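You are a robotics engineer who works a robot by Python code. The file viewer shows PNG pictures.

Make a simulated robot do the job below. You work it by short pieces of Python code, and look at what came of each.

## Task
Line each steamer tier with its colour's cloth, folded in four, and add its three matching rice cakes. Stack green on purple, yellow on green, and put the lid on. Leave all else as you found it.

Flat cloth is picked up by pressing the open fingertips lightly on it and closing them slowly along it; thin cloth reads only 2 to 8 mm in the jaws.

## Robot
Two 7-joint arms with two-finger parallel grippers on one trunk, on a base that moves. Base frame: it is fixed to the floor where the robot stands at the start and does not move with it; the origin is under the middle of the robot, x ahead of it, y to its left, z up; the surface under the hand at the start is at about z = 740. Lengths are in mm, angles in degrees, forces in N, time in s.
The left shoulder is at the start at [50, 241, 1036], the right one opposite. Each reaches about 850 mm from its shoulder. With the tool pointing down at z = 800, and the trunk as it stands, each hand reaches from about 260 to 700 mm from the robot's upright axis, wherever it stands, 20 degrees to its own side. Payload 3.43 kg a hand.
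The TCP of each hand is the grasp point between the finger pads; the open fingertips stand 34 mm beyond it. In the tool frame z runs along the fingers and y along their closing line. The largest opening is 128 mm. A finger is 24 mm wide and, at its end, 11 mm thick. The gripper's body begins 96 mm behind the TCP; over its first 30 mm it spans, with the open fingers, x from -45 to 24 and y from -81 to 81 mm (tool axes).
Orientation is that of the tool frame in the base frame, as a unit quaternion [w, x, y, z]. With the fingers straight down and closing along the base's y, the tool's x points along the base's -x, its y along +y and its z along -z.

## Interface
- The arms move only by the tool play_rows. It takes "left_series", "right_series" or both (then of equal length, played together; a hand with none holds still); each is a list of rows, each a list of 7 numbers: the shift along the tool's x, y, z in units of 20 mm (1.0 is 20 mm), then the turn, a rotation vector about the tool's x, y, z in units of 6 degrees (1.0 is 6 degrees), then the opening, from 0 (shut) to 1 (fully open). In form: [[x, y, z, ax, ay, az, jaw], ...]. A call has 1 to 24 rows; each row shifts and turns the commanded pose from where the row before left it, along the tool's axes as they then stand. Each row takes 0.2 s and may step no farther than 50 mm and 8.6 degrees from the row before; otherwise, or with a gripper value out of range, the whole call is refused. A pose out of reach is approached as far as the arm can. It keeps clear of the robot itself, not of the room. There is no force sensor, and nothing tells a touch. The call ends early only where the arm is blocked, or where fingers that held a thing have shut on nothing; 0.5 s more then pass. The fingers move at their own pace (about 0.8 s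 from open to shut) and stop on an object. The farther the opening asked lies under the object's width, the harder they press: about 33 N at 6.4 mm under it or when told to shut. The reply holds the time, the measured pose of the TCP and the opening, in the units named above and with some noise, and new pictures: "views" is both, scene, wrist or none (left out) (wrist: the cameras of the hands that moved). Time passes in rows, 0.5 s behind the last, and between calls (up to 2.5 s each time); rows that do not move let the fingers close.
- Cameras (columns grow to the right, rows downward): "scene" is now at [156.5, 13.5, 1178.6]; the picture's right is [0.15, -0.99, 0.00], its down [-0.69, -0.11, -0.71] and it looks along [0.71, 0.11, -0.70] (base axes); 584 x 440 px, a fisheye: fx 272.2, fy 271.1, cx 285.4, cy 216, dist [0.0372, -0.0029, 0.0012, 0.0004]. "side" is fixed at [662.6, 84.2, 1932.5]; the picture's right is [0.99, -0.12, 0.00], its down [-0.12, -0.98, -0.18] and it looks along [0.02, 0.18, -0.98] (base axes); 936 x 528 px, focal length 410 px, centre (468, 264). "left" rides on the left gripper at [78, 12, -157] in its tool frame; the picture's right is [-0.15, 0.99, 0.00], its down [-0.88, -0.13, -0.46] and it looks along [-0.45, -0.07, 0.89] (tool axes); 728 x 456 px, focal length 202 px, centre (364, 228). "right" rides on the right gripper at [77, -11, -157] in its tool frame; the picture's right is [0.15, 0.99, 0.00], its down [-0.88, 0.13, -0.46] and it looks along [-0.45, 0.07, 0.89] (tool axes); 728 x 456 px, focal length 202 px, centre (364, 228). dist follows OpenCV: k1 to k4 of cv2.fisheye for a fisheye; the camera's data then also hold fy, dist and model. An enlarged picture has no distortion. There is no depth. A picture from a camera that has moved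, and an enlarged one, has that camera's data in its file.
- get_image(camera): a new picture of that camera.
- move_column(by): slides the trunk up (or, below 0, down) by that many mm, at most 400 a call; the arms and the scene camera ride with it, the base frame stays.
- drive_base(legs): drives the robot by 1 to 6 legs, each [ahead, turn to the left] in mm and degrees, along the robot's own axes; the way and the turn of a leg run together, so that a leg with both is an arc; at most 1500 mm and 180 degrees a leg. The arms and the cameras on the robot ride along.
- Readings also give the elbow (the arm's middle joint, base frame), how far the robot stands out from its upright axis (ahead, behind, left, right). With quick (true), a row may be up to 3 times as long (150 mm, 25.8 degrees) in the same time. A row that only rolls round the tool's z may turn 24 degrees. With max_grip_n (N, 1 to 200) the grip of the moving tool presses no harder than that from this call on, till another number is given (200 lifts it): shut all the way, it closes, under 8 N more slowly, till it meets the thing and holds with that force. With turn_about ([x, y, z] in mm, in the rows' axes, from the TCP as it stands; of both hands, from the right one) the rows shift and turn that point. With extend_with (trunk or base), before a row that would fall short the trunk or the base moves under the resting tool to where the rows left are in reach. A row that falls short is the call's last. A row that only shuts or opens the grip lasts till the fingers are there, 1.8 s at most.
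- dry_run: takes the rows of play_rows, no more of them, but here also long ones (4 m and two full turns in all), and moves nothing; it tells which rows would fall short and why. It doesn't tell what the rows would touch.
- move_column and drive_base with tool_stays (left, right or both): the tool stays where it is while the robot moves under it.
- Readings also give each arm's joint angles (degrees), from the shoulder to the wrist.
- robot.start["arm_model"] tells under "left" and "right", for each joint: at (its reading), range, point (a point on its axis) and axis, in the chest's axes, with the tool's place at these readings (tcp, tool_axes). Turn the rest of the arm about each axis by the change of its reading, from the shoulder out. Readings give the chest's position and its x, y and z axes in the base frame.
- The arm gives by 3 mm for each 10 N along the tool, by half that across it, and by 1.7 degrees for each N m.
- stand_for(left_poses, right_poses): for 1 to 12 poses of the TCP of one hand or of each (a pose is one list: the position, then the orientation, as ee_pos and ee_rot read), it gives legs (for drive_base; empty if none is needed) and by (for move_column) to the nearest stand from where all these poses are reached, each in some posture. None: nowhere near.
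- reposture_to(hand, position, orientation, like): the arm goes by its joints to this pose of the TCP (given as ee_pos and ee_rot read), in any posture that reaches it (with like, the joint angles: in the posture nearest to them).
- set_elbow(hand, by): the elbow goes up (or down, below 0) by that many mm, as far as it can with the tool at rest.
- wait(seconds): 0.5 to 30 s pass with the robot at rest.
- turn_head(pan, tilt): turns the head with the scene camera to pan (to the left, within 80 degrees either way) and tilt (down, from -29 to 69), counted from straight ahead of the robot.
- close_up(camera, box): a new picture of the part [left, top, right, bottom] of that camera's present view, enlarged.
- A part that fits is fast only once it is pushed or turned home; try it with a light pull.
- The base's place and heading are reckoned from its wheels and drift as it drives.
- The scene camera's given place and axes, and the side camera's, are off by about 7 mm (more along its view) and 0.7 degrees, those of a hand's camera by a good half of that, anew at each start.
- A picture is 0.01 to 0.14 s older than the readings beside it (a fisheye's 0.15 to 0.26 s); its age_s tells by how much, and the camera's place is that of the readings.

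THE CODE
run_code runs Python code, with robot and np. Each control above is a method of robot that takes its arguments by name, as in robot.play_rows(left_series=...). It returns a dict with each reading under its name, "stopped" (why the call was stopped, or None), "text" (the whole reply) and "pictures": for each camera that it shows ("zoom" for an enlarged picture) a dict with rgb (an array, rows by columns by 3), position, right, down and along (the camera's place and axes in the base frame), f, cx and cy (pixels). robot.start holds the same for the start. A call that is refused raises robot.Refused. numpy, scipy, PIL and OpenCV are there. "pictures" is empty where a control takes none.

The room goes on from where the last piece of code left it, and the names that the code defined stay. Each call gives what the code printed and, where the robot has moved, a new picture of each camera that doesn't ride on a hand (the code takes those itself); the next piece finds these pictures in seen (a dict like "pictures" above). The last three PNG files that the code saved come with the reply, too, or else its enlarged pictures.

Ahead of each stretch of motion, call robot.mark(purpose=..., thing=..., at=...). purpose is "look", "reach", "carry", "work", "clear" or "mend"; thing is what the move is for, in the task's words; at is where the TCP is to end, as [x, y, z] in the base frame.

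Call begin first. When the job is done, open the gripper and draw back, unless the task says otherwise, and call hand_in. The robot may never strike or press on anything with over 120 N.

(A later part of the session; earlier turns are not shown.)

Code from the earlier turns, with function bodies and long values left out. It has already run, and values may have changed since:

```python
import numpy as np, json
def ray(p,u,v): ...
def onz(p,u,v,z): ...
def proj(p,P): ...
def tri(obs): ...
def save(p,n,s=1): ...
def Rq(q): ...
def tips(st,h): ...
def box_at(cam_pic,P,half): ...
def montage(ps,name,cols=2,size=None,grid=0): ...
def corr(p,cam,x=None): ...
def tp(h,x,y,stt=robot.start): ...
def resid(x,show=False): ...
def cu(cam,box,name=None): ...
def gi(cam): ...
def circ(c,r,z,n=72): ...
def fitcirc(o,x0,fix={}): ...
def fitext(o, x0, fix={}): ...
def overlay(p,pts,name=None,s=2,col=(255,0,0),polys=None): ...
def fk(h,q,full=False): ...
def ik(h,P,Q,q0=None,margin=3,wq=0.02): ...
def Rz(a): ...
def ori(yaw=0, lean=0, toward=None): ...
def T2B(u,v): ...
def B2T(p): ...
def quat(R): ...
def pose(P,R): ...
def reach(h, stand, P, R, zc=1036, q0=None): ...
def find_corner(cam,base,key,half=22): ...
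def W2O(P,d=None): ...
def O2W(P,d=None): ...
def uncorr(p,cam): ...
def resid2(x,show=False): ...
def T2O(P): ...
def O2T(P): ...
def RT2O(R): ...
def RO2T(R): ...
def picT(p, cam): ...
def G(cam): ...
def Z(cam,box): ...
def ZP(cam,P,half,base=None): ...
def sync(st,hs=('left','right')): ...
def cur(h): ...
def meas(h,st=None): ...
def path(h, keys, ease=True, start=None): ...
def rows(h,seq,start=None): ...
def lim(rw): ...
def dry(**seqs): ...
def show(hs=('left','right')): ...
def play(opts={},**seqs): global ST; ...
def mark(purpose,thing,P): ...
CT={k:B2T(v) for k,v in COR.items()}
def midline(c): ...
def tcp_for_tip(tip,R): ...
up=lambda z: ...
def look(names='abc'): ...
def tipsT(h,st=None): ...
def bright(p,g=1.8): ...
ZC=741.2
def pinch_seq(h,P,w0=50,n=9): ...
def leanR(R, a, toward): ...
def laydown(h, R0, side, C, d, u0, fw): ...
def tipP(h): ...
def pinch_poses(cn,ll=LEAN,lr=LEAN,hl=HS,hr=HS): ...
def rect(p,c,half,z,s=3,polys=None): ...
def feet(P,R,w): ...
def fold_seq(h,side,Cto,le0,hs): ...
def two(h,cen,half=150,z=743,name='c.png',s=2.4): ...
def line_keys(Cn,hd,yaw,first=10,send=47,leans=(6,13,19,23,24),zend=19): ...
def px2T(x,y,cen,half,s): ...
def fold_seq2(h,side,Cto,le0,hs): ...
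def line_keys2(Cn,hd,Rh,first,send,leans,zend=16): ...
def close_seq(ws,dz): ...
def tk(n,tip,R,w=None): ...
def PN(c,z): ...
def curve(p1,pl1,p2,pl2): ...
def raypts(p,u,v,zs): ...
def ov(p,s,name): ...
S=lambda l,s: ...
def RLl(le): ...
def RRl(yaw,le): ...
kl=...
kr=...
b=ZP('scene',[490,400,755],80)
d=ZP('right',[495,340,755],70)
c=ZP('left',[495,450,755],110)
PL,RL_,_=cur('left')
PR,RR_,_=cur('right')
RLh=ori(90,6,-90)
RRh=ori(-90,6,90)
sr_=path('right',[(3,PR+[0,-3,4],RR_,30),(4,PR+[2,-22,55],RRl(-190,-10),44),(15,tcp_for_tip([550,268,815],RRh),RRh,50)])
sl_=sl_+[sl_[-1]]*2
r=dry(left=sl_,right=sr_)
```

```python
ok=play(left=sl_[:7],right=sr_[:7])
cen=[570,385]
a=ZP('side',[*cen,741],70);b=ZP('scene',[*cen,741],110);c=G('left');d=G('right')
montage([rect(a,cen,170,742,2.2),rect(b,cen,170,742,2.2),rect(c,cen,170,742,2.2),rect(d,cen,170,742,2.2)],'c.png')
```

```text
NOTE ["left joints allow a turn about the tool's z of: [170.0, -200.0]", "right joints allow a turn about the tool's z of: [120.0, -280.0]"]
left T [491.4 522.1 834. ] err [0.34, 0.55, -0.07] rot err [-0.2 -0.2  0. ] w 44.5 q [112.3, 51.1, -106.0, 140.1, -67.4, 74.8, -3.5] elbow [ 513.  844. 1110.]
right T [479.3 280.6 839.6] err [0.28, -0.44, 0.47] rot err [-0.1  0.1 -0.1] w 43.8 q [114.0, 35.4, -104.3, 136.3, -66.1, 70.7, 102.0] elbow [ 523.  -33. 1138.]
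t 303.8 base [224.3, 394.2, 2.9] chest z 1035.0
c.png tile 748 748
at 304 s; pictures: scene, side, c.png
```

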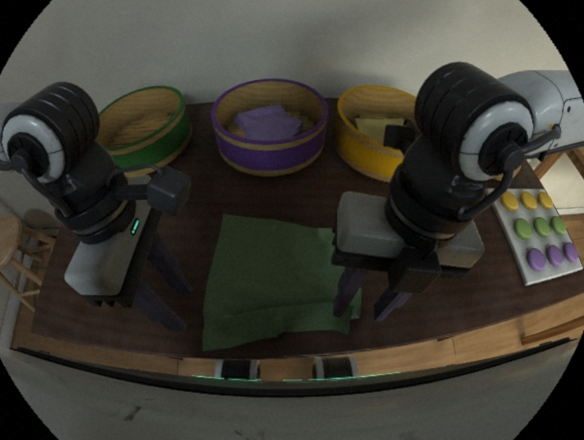

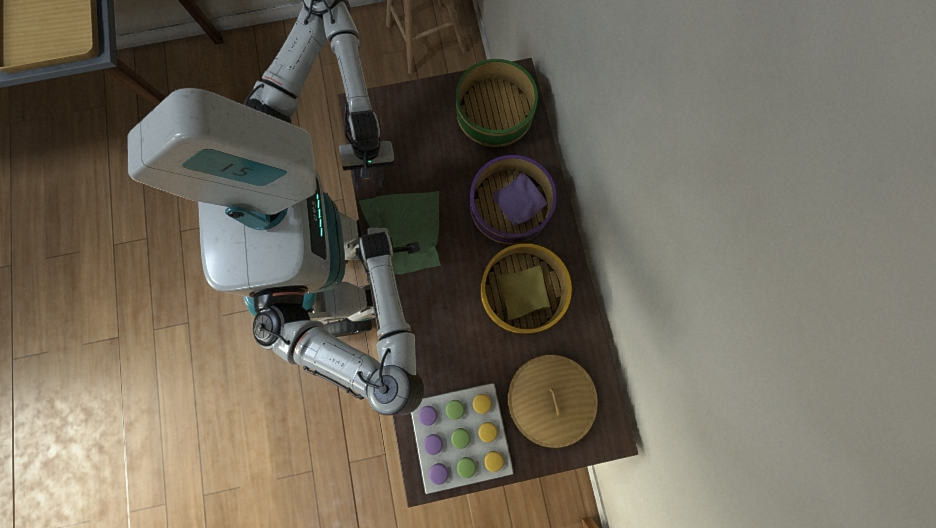

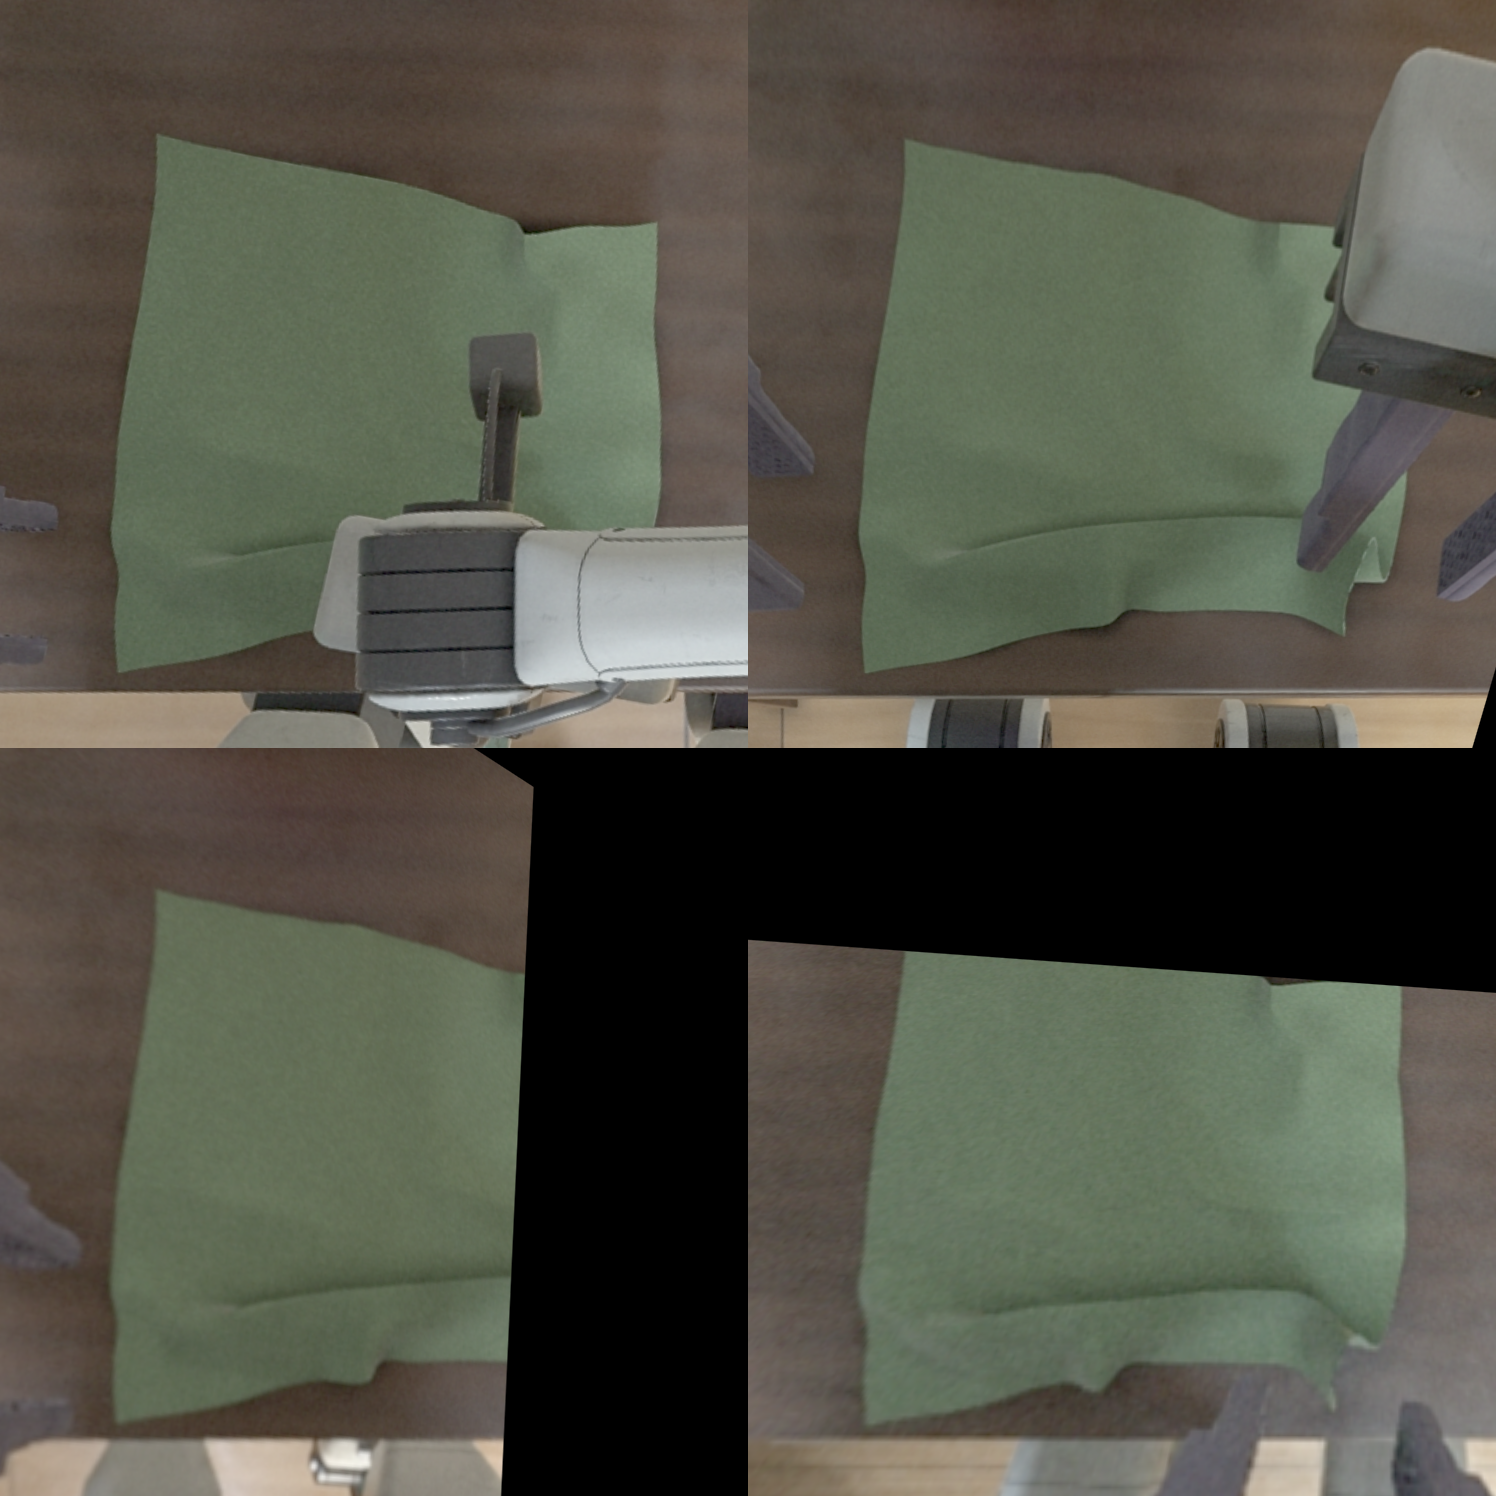

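```python
WS=60;dz6=12*np.sin(np.radians(6))
def PSp(w,z): return tcp_for_tip([473+w/2,309,z+dz6],RRh)
sr_=path('right',[(8,tcp_for_tip([495,290,815],ori(-138,3,120)),ori(-138,3,120),52),(8,PSp(WS,775),RRh,WS)])
sl_=path('left',[(16,tcp_for_tip([560,515,815],RLh),RLh,50)])
r=dry(left=sl_,right=sr_)
mark('mend','green cloth',PSp(WS,ZC))
if 'every row is in reach' in r['text']:
    ok=play(left=sl_,right=sr_)
    cen=[520,320]
    fp=feet(PSp(WS,ZC),RRh,WS)
    b=ZP('scene',[*cen,741],70);d=G('right')
    montage([rect(b,cen,100,742,4,fp),rect(d,cen,100,742,4,fp)],'c.png')
```

```text
left 16 rows, max step (np.float64(5.7), np.float64(1.0))
right 16 rows, max step (np.float64(7.3), np.float64(8.0))
every row is in reach
NOTE ["left joints allow a turn about the tool's z of: [170.0, -190.0]", "right joints allow a turn about the tool's z of: [160.0, -180.0]"]
left T [560.6 519.3 849.3] err [0.6, 0.7, 0.49] rot err [-0.   0.1 -0.1] w 50.6 q [115.4, 49.6, -105.8, 135.1, -75.1, 75.5, -5.6] elbow [ 514.  838. 1124.]
right T [502.6 305.4 810.2] err [-0.41, -0.08, 0.13] rot err [ 0.2  0.2 -0. ] w 58.9 q [103.5, 30.9, -100.0, 137.7, -85.5, 73.4, 13.2] elbow [ 550.  -12. 1098.]
t 307.6 base [224.3, 394.2, 2.9] chest z 1036.5
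c.png tile 800 800
at 308 s; pictures: scene, side, c.png
```

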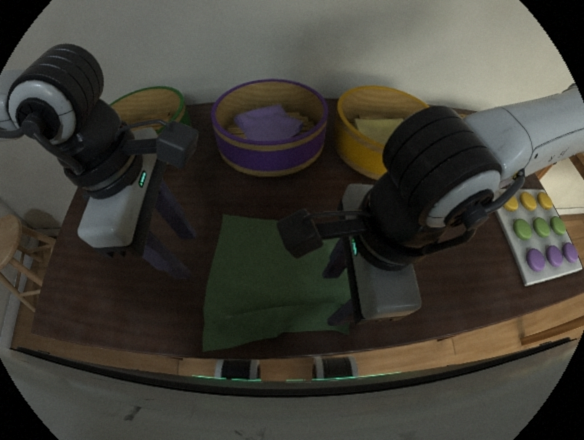

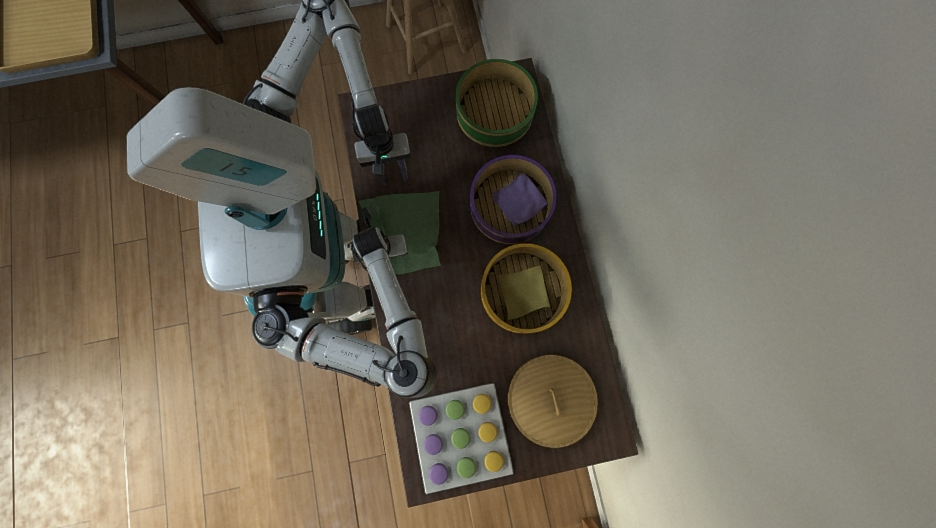

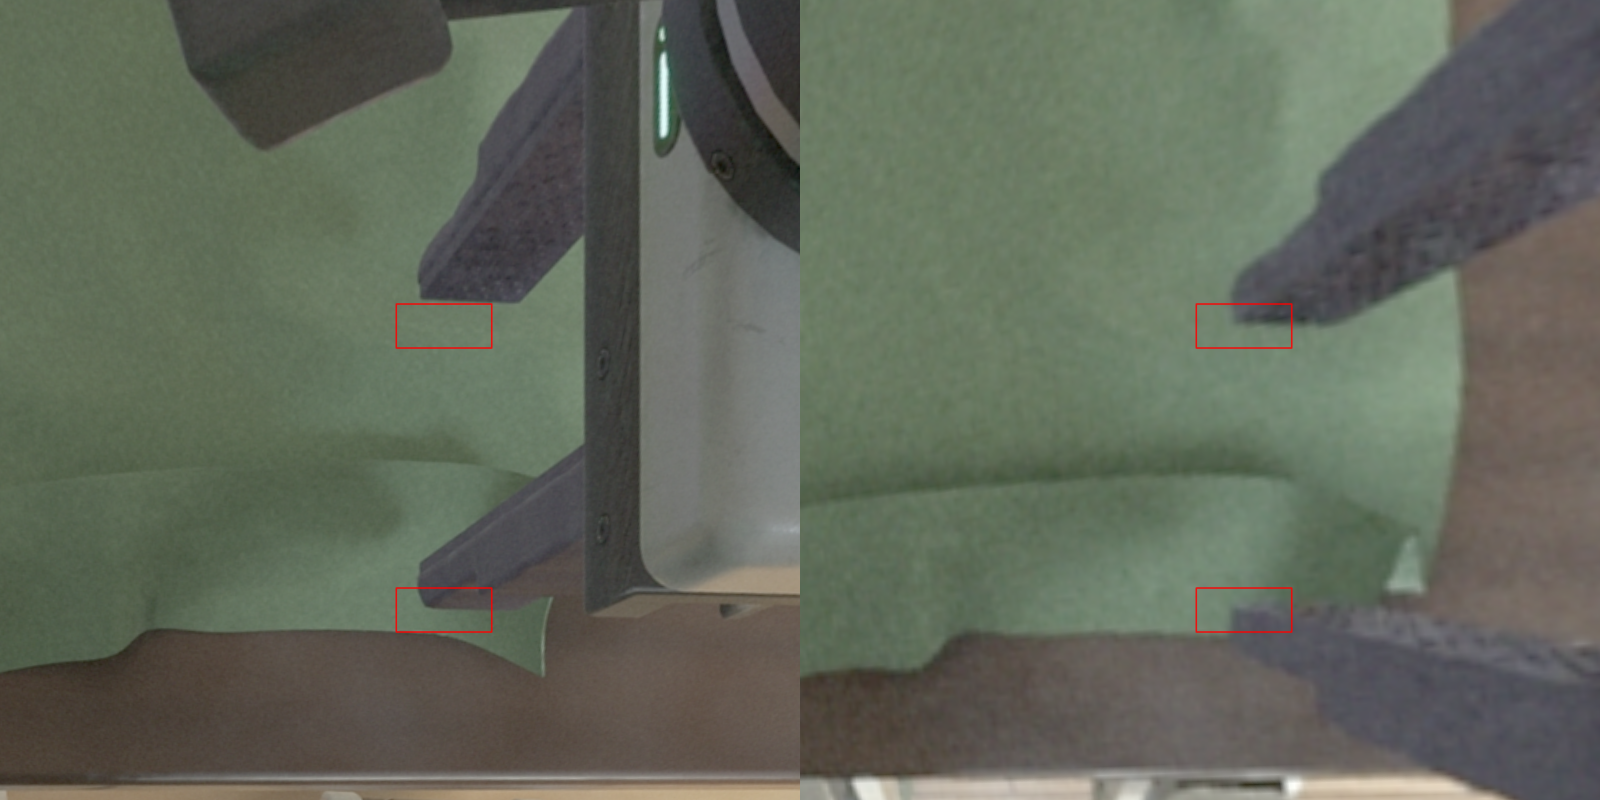

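```python
def PSp(w,z): return tcp_for_tip([470+w/2,308,z+dz6],RRh)
s1=path('right',[(3,PSp(WS,ZC+4),RRh,WS),(2,PSp(WS,ZC-2.3),RRh,WS),(1,None,None,None)])
s2=[(PSp(w,ZC-2.3),RRh,w) for w in np.linspace(WS,124,12)[1:]]
ok=play(right=s1+s2)
cen=[570,385]
a=ZP('side',[*cen,741],70);b=ZP('scene',[*cen,741],110);c=G('left');d=G('right')
montage([rect(a,cen,170,742,2.2),rect(b,cen,170,742,2.2),rect(c,cen,170,742,2.2),rect(d,cen,170,742,2.2)],'c.png')
```

```text
NOTE ["right joints allow a turn about the tool's z of: [160.0, -180.0]"]
right T [531.1 304.2 776.4] err [-0.9, -0.29, 2.43] rot err [-0.1  0.1 -0. ] w 123.8 q [99.7, 30.7, -105.1, 132.4, -91.4, 71.1, 8.6] elbow [ 554.  -12. 1079.]
t 311.5 base [224.3, 394.2, 2.9] chest z 1037.7
c.png tile 748 748
at 311 s; pictures: scene, side, c.png
```

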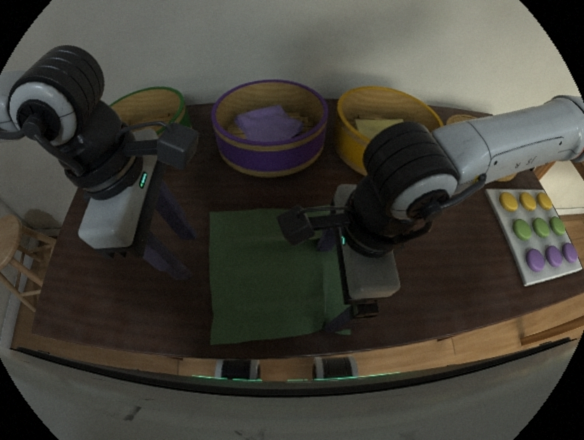

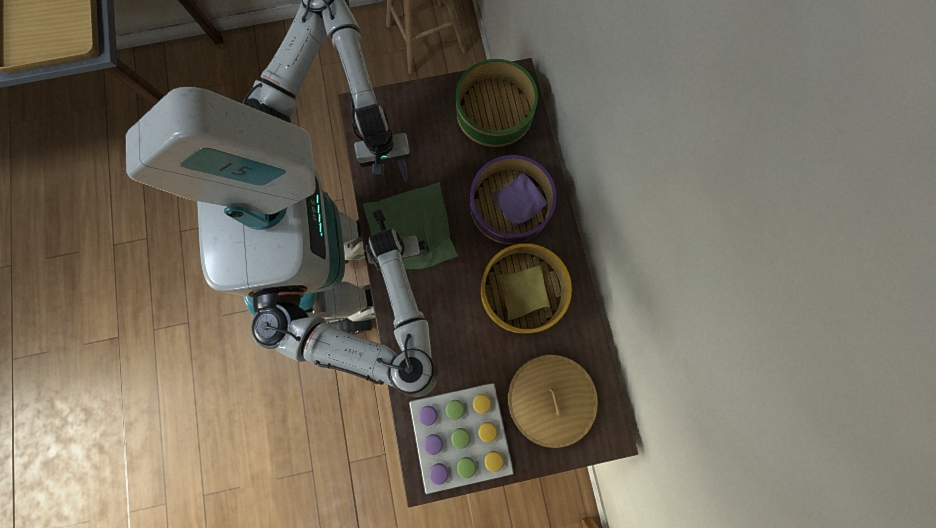

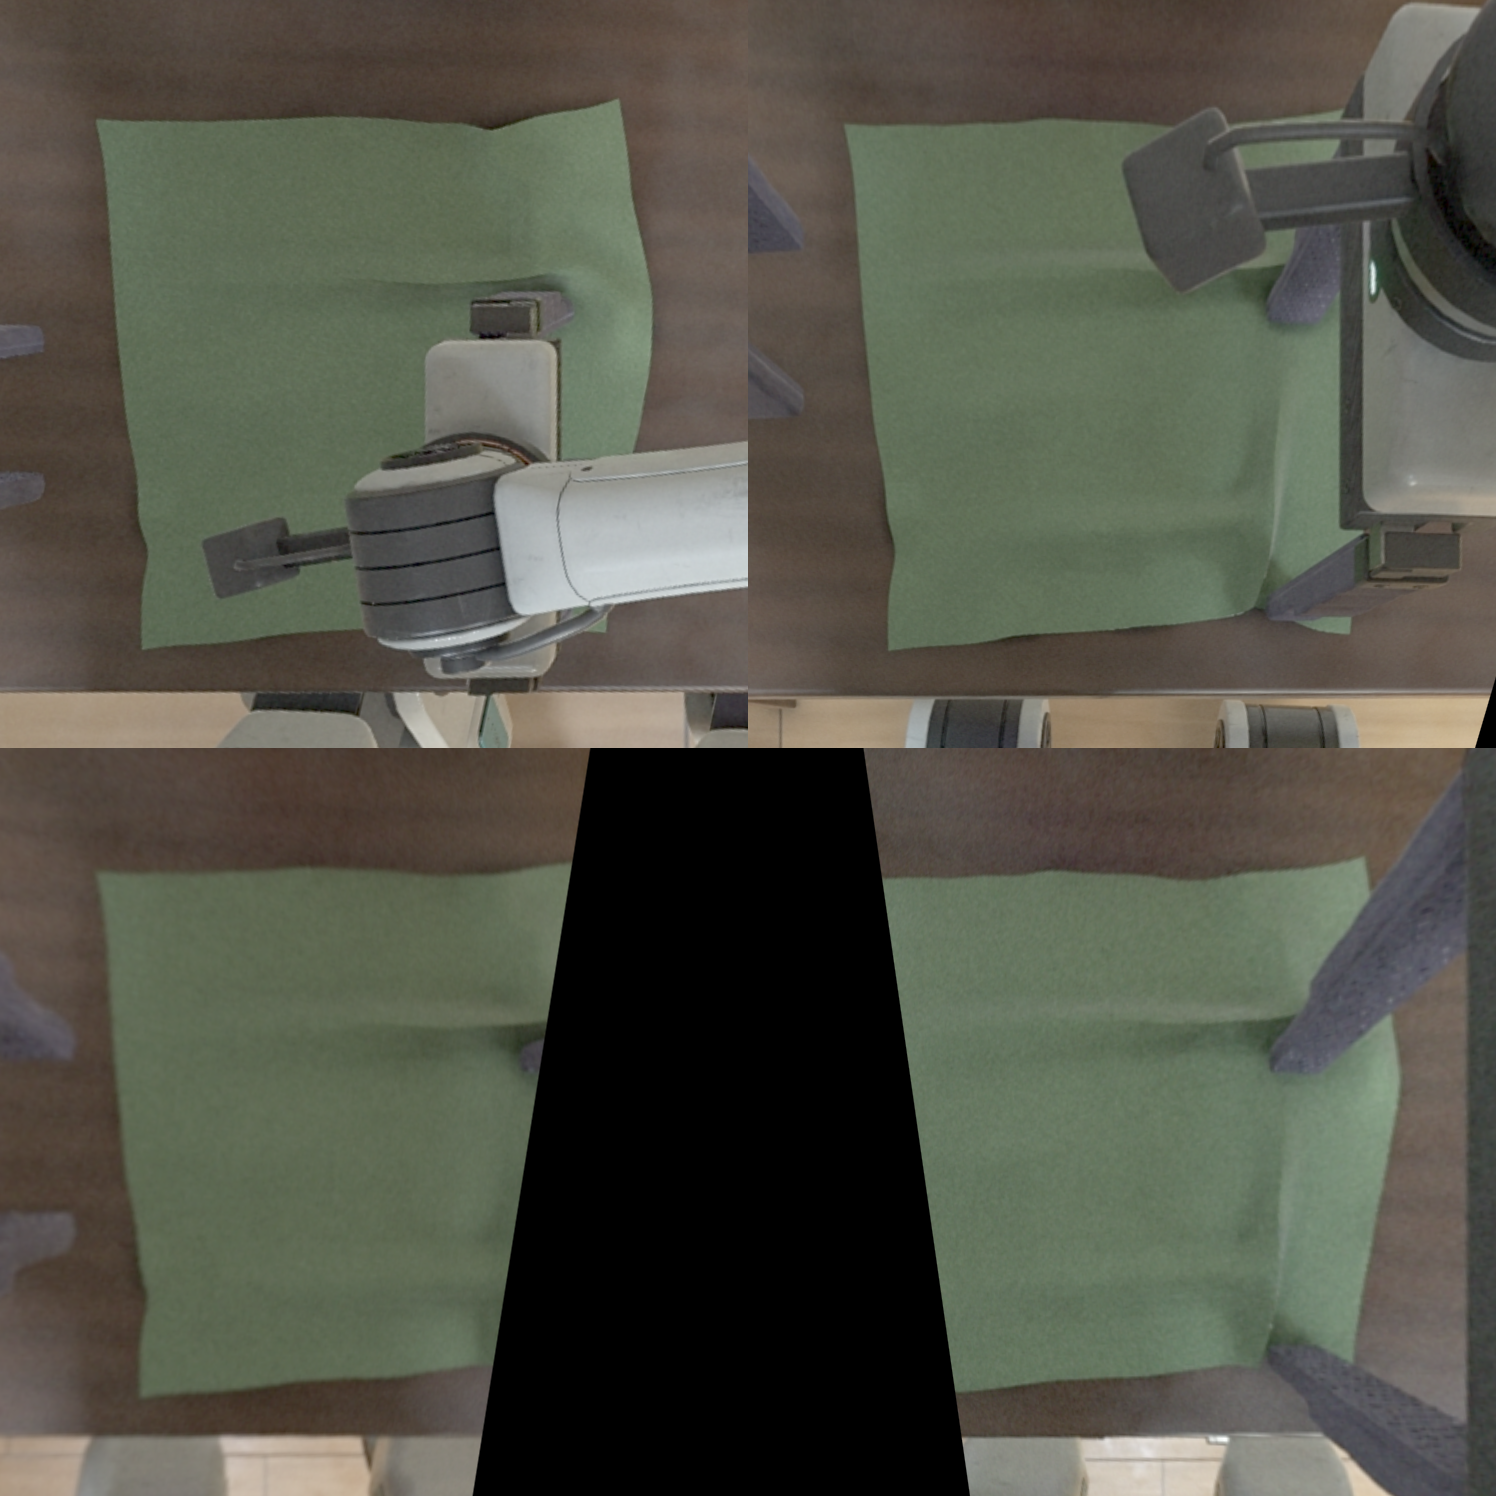

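```python
P0,R0,_=cur('right')
sr_=path('right',[(3,P0+[2,-4,22],R0,118),(6,tcp_for_tip([572,268,785],RRh),RRh,50)])
sl_=path('left',[(9,tcp_for_tip([565,490,785],RLh),RLh,50)])
mark('mend','green cloth',sr_[-1][0])
ok=play(left=sl_,right=sr_)
cen=[570,385]
a=ZP('side',[*cen,741],70);b=ZP('scene',[*cen,741],110);c=G('left');d=G('right')
montage([rect(a,cen,150,742,2.5),rect(b,cen,150,742,2.5),rect(c,cen,150,742,2.5),rect(d,cen,150,742,2.5)],'c.png')
```

```text
NOTE ["left joints allow a turn about the tool's z of: [170.0, -190.0]", "right joints allow a turn about the tool's z of: [180.0, -160.0]"]
left T [565.5 494.  819.1] err [0.51, 0.45, 0.29] rot err [ 0.2  0.1 -0.1] w 50.6 q [110.6, 43.3, -107.8, 133.1, -81.1, 71.5, -1.1] elbow [ 541.  811. 1116.]
right T [571.9 263.6 818.9] err [-0.14, -0.89, 0.09] rot err [ 0.3  0.1 -0. ] w 49.8 q [103.5, 40.5, -100.8, 128.3, -82.3, 76.0, -6.1] elbow [ 522.  -56. 1092.]
t 313.6 base [224.3, 394.2, 2.9] chest z 1037.7
c.png tile 750 750
at 314 s; pictures: scene, side, c.png
```

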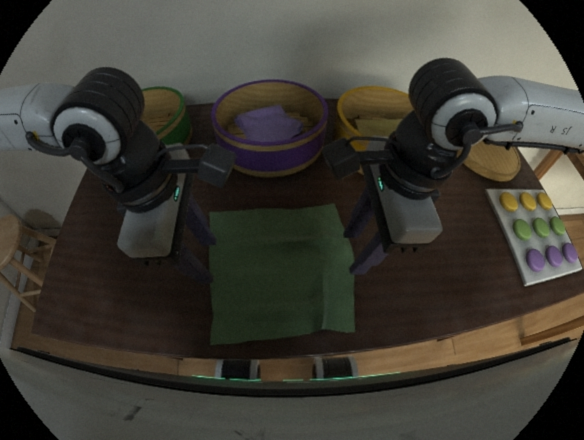

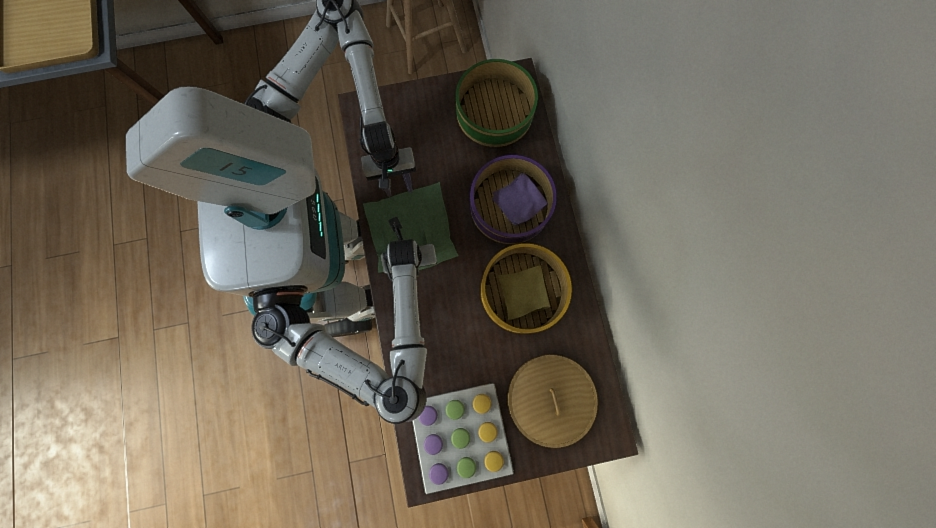

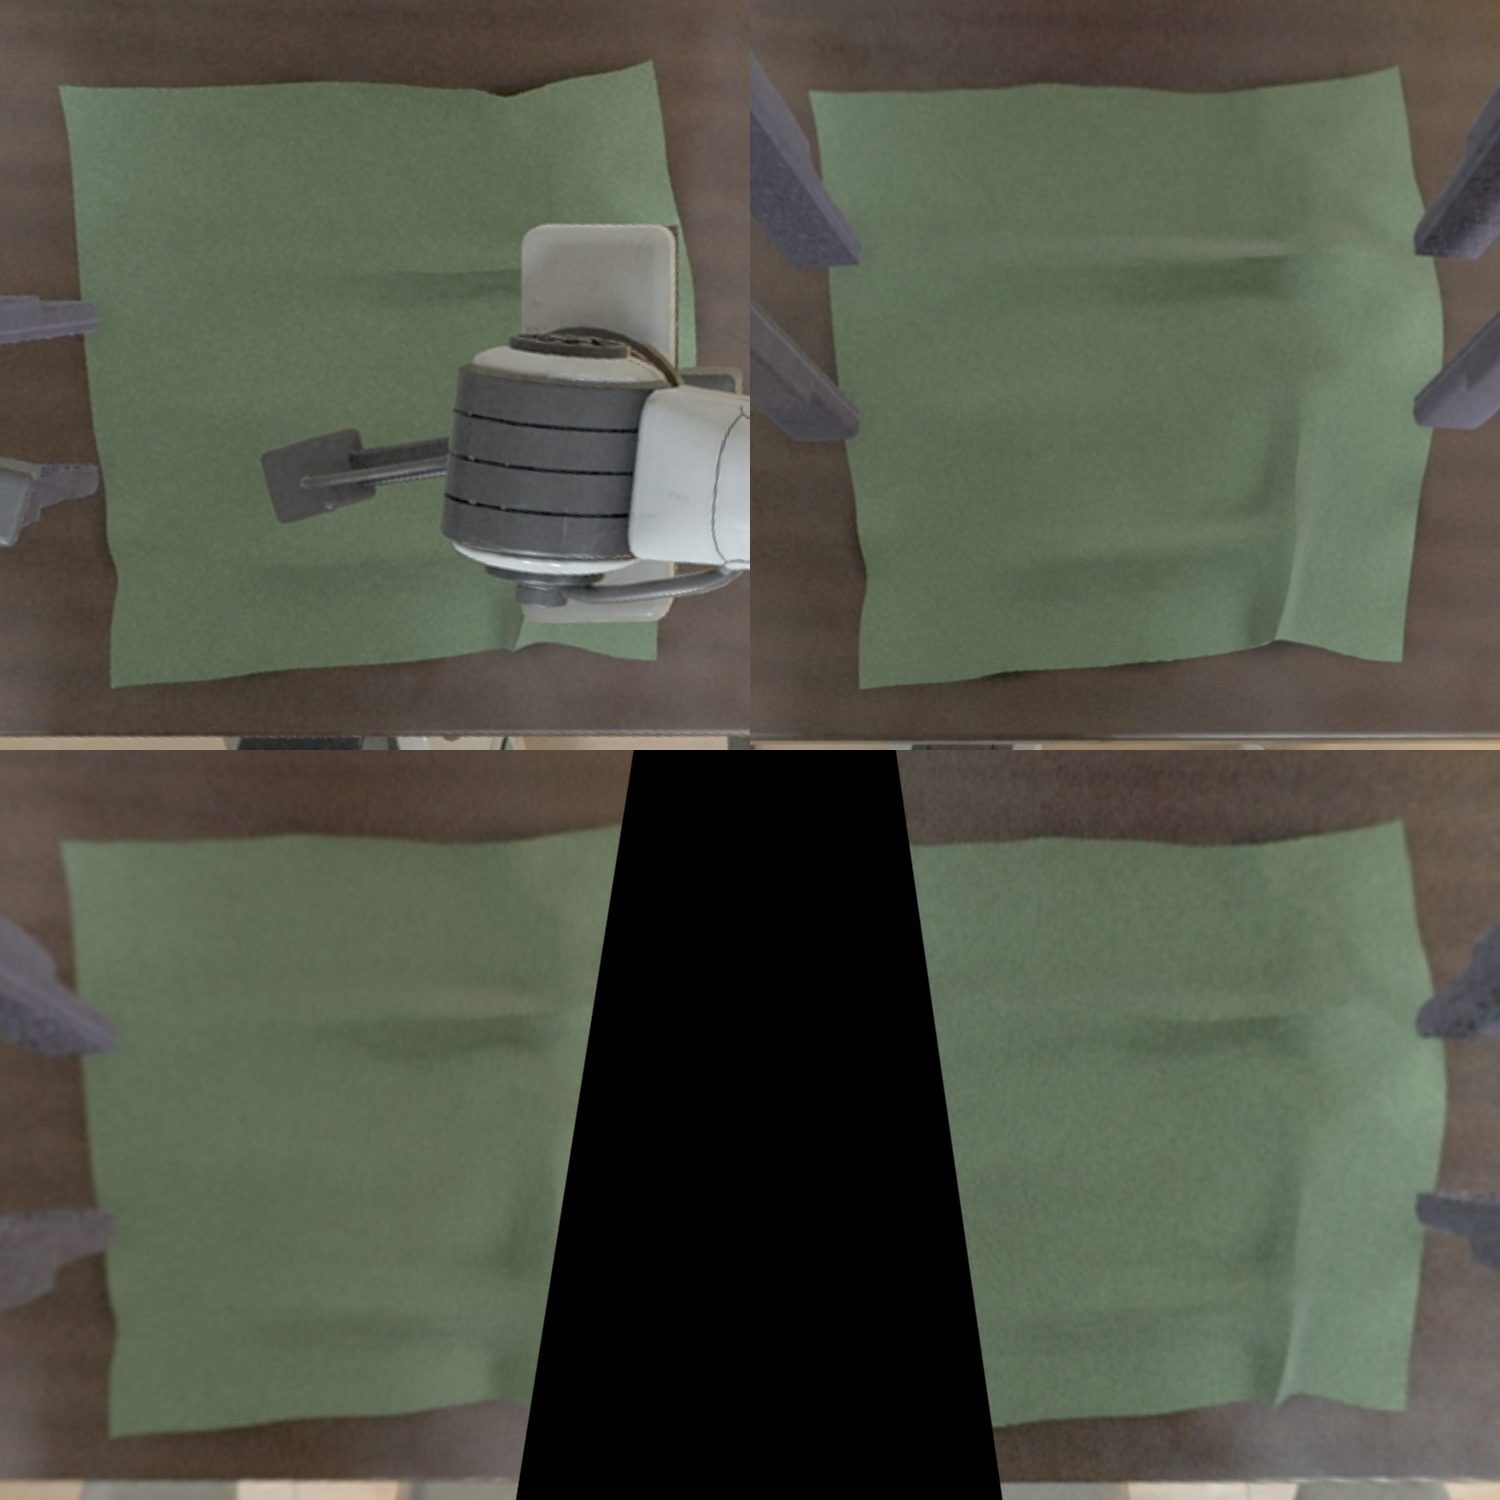

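```python
CT.update(gFL=np.array([683.5,508.]),gNL=np.array([444.5,490.]),gFR=np.array([696.,259]),gNR=np.array([460.,257]))
C,dd,ang,RL,RR,PL,PR=pinch_poses('g',7,7,97,99);print(C,dd,ang,PL,PR)
sl_=path('left',[(3,PL+up(5),RL,50),(2,PL+up(-2.3),RL,50)]);sr_=path('right',[(3,PR+up(5),RR,50),(2,PR+up(-2.3),RR,50)])
r=dry(left=sl_,right=sr_)
mark('work','green cloth',PL)
if 'every row is in reach' in r['text']:
    ok=play(left=sl_,right=sr_)
    c=G('left');d=G('right')
    montage([rect(c,PL[:2],70,742,5,feet(*meas('left'))),rect(d,PR[:2],70,742,5,feet(*meas('right')))],'c.png')
```

```text
[571.  378.5] [-0.1  1. ] 3.32464910711083 [565.1 479.5 776.4] [577.  275.5 776.4]
left 5 rows, max step (np.float64(16.9), np.float64(1.6))
right 5 rows, max step (np.float64(16.6), np.float64(1.6))
every row is in reach
NOTE ["left joints allow a turn about the tool's z of: [170.0, -160.0]", "right joints allow a turn about the tool's z of: [180.0, -160.0]"]
left T [565.  480.  776.4] err [-0.11, 0.51, 2.29] rot err [ 0.2 -0.3 -0.3] w 50.6 q [105.8, 39.7, -112.2, 132.7, -90.1, 66.2, 6.4] elbow [ 558.  797. 1097.]
right T [576.9 275.6 776.7] err [-0.1, 0.12, 2.59] rot err [-0.1  0.1 -0.3] w 49.8 q [99.2, 37.6, -105.1, 126.2, -88.7, 71.3, -8.1] elbow [ 534.  -44. 1073.]
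t 314.8 base [224.3, 394.2, 2.9] chest z 1036.6
c.png tile 700 700
at 315 s; pictures: scene, side, c.png
```

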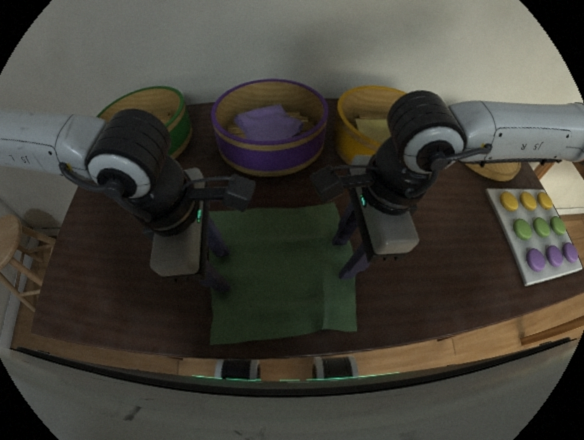

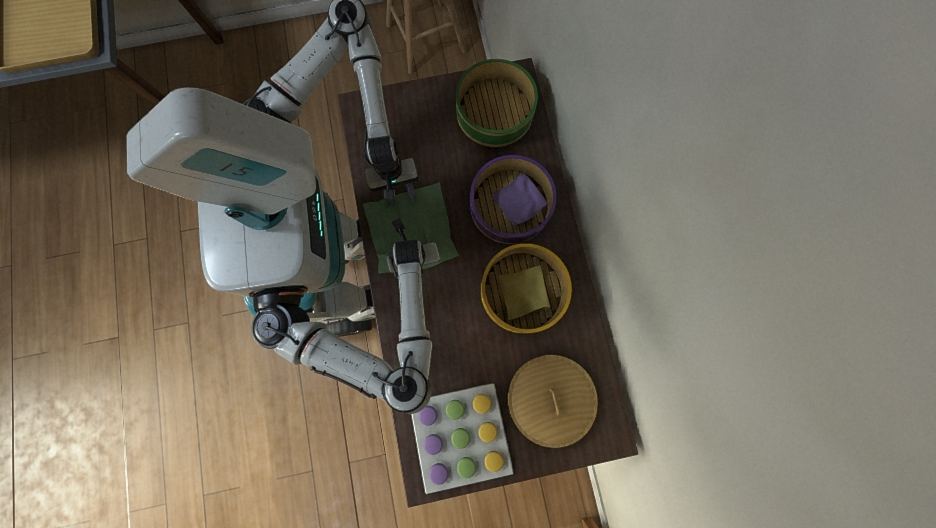

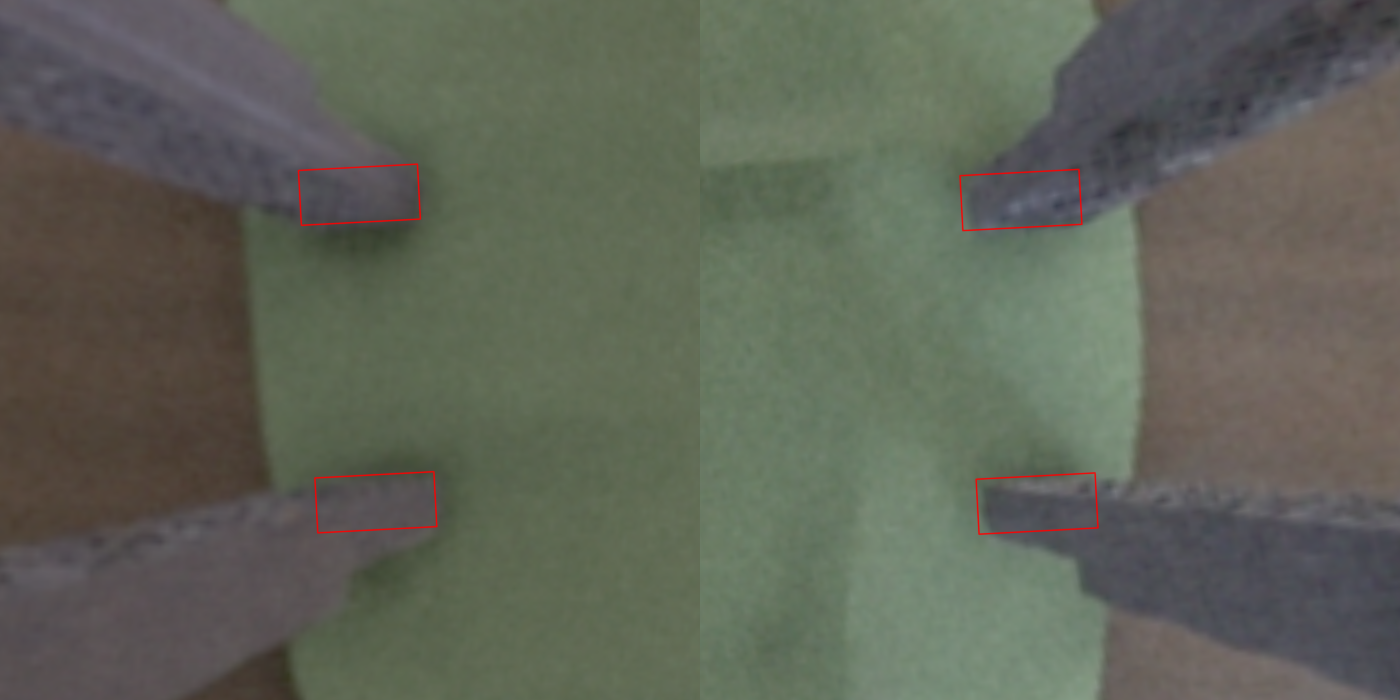

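```python
ok=play(left=pinch_seq('left',PL+up(-2.3))[2:],right=pinch_seq('right',PR+up(-2.3))[2:])
c=ZP('left',tipP('left'),80);d=ZP('right',tipP('right'),80);b=ZP('scene',[*cen,741],100)
montage([bright(c),bright(d),bright(b)],'c.png')
```

```text
NOTE ["left joints allow a turn about the tool's z of: [170.0, -160.0]", "right joints allow a turn about the tool's z of: [180.0, -160.0]"]
left T [565.7 479.9 776.4] err [0.59, 0.45, 2.29] rot err [-0.4 -0.4 -0. ] w 2.2 q [105.6, 40.2, -112.0, 132.8, -90.3, 66.0, 6.2] elbow [ 556.  798. 1096.]
right T [578.1 276.  777.7] err [1.14, 0.5, 3.59] rot err [ 0.2 -0.1 -0.1] w 2.1 q [99.1, 37.8, -104.8, 126.0, -88.5, 71.2, -8.7] elbow [ 534.  -45. 1072.]
t 320.4 base [224.3, 394.2, 2.9] chest z 1036.4
c.png tile 728 584
at 320 s; pictures: scene, side, c.png
```

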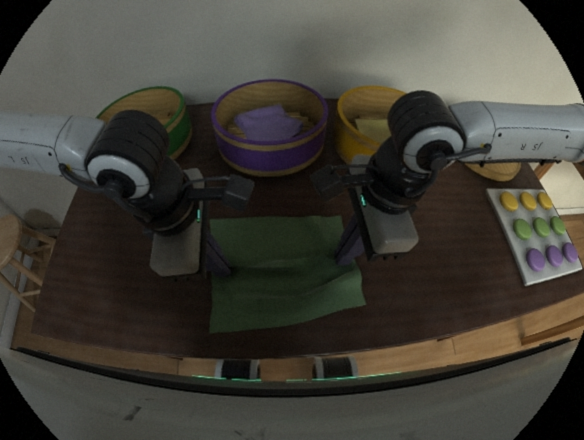

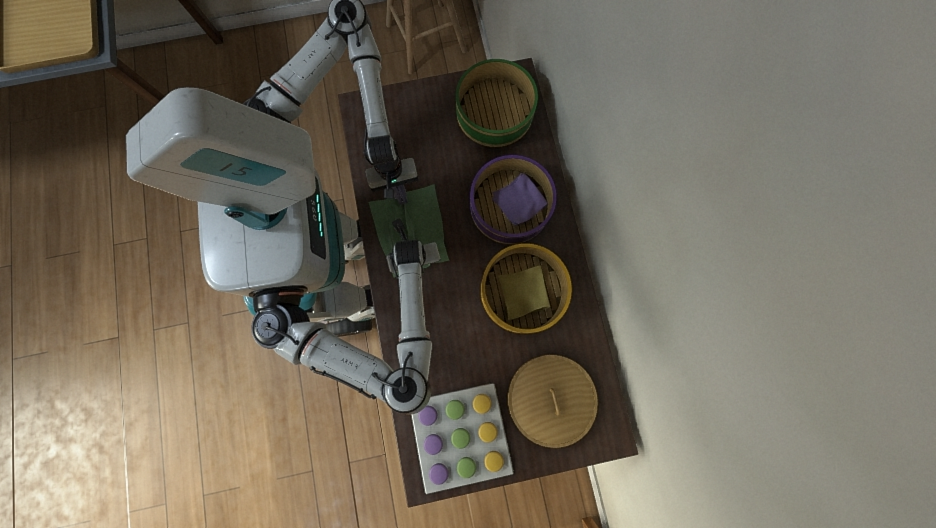

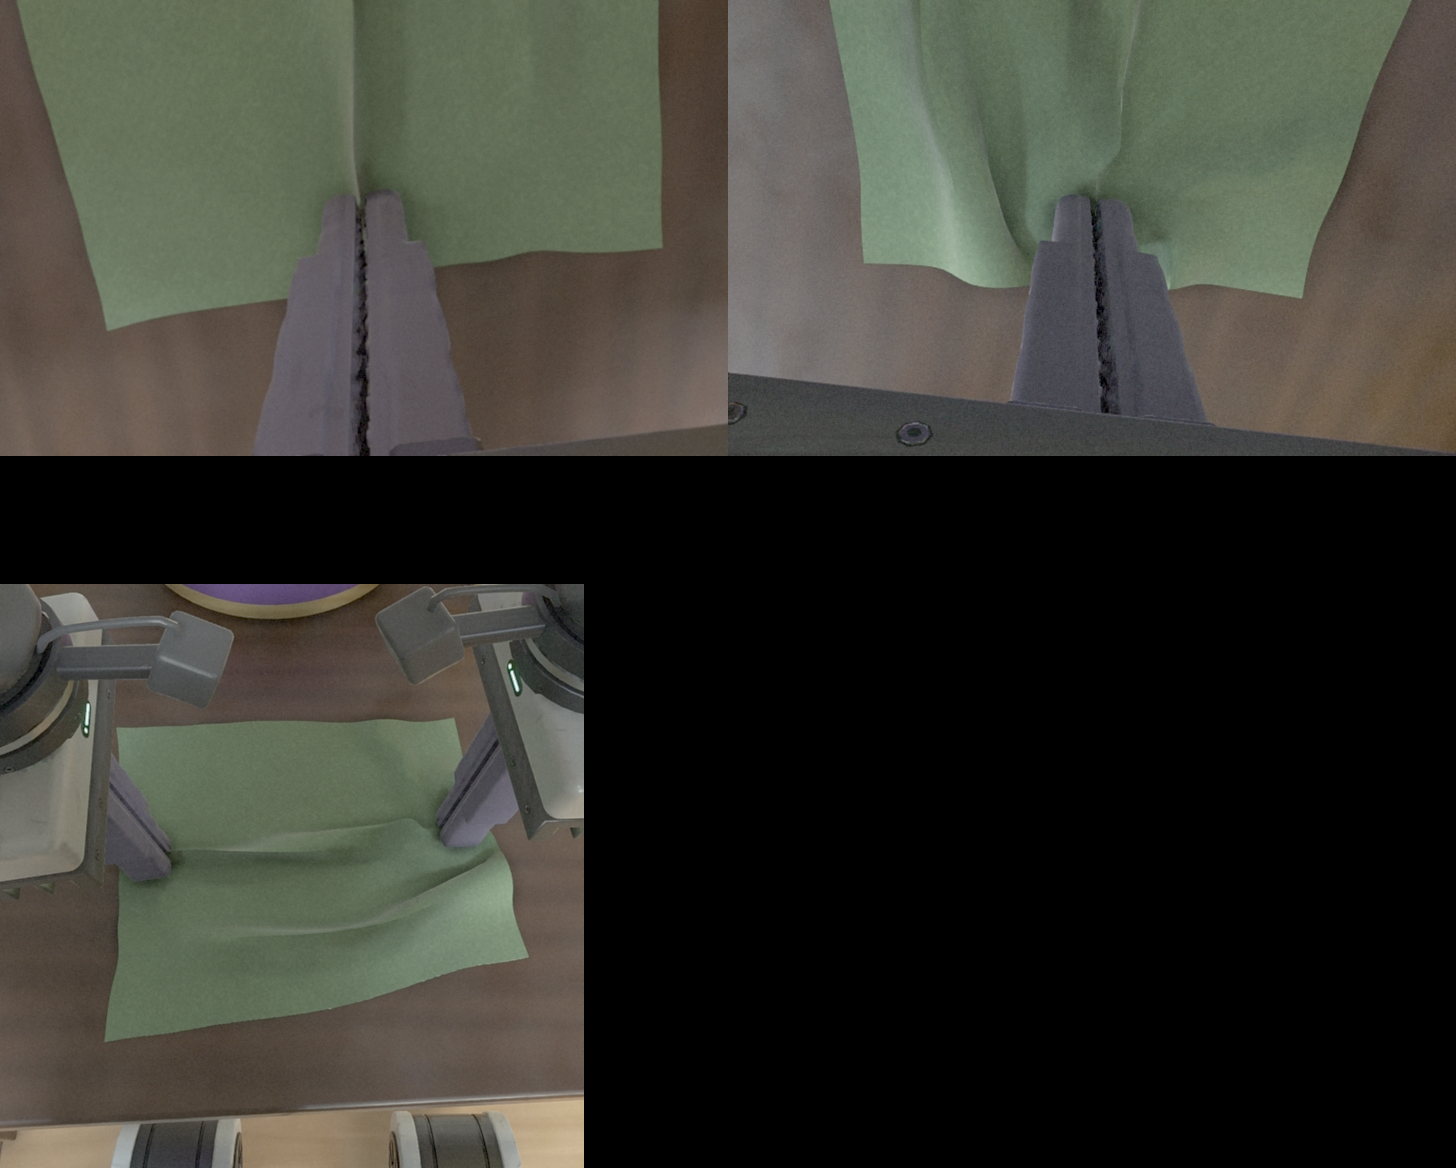

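```python
d=ZP('right',tipP('right'),50);a=ZP('side',[575,270,745],30)
montage([rect(b,cen,150,742,2.5,feet(*meas('right'))+feet(*meas('left'))),rect(G('right'),[577,290],100,742,3.75,feet(*meas('right'))),bright(d),bright(a)],'c.png')
```

```text
c.png tile 936 750
at 320 s; pictures: c.png
```

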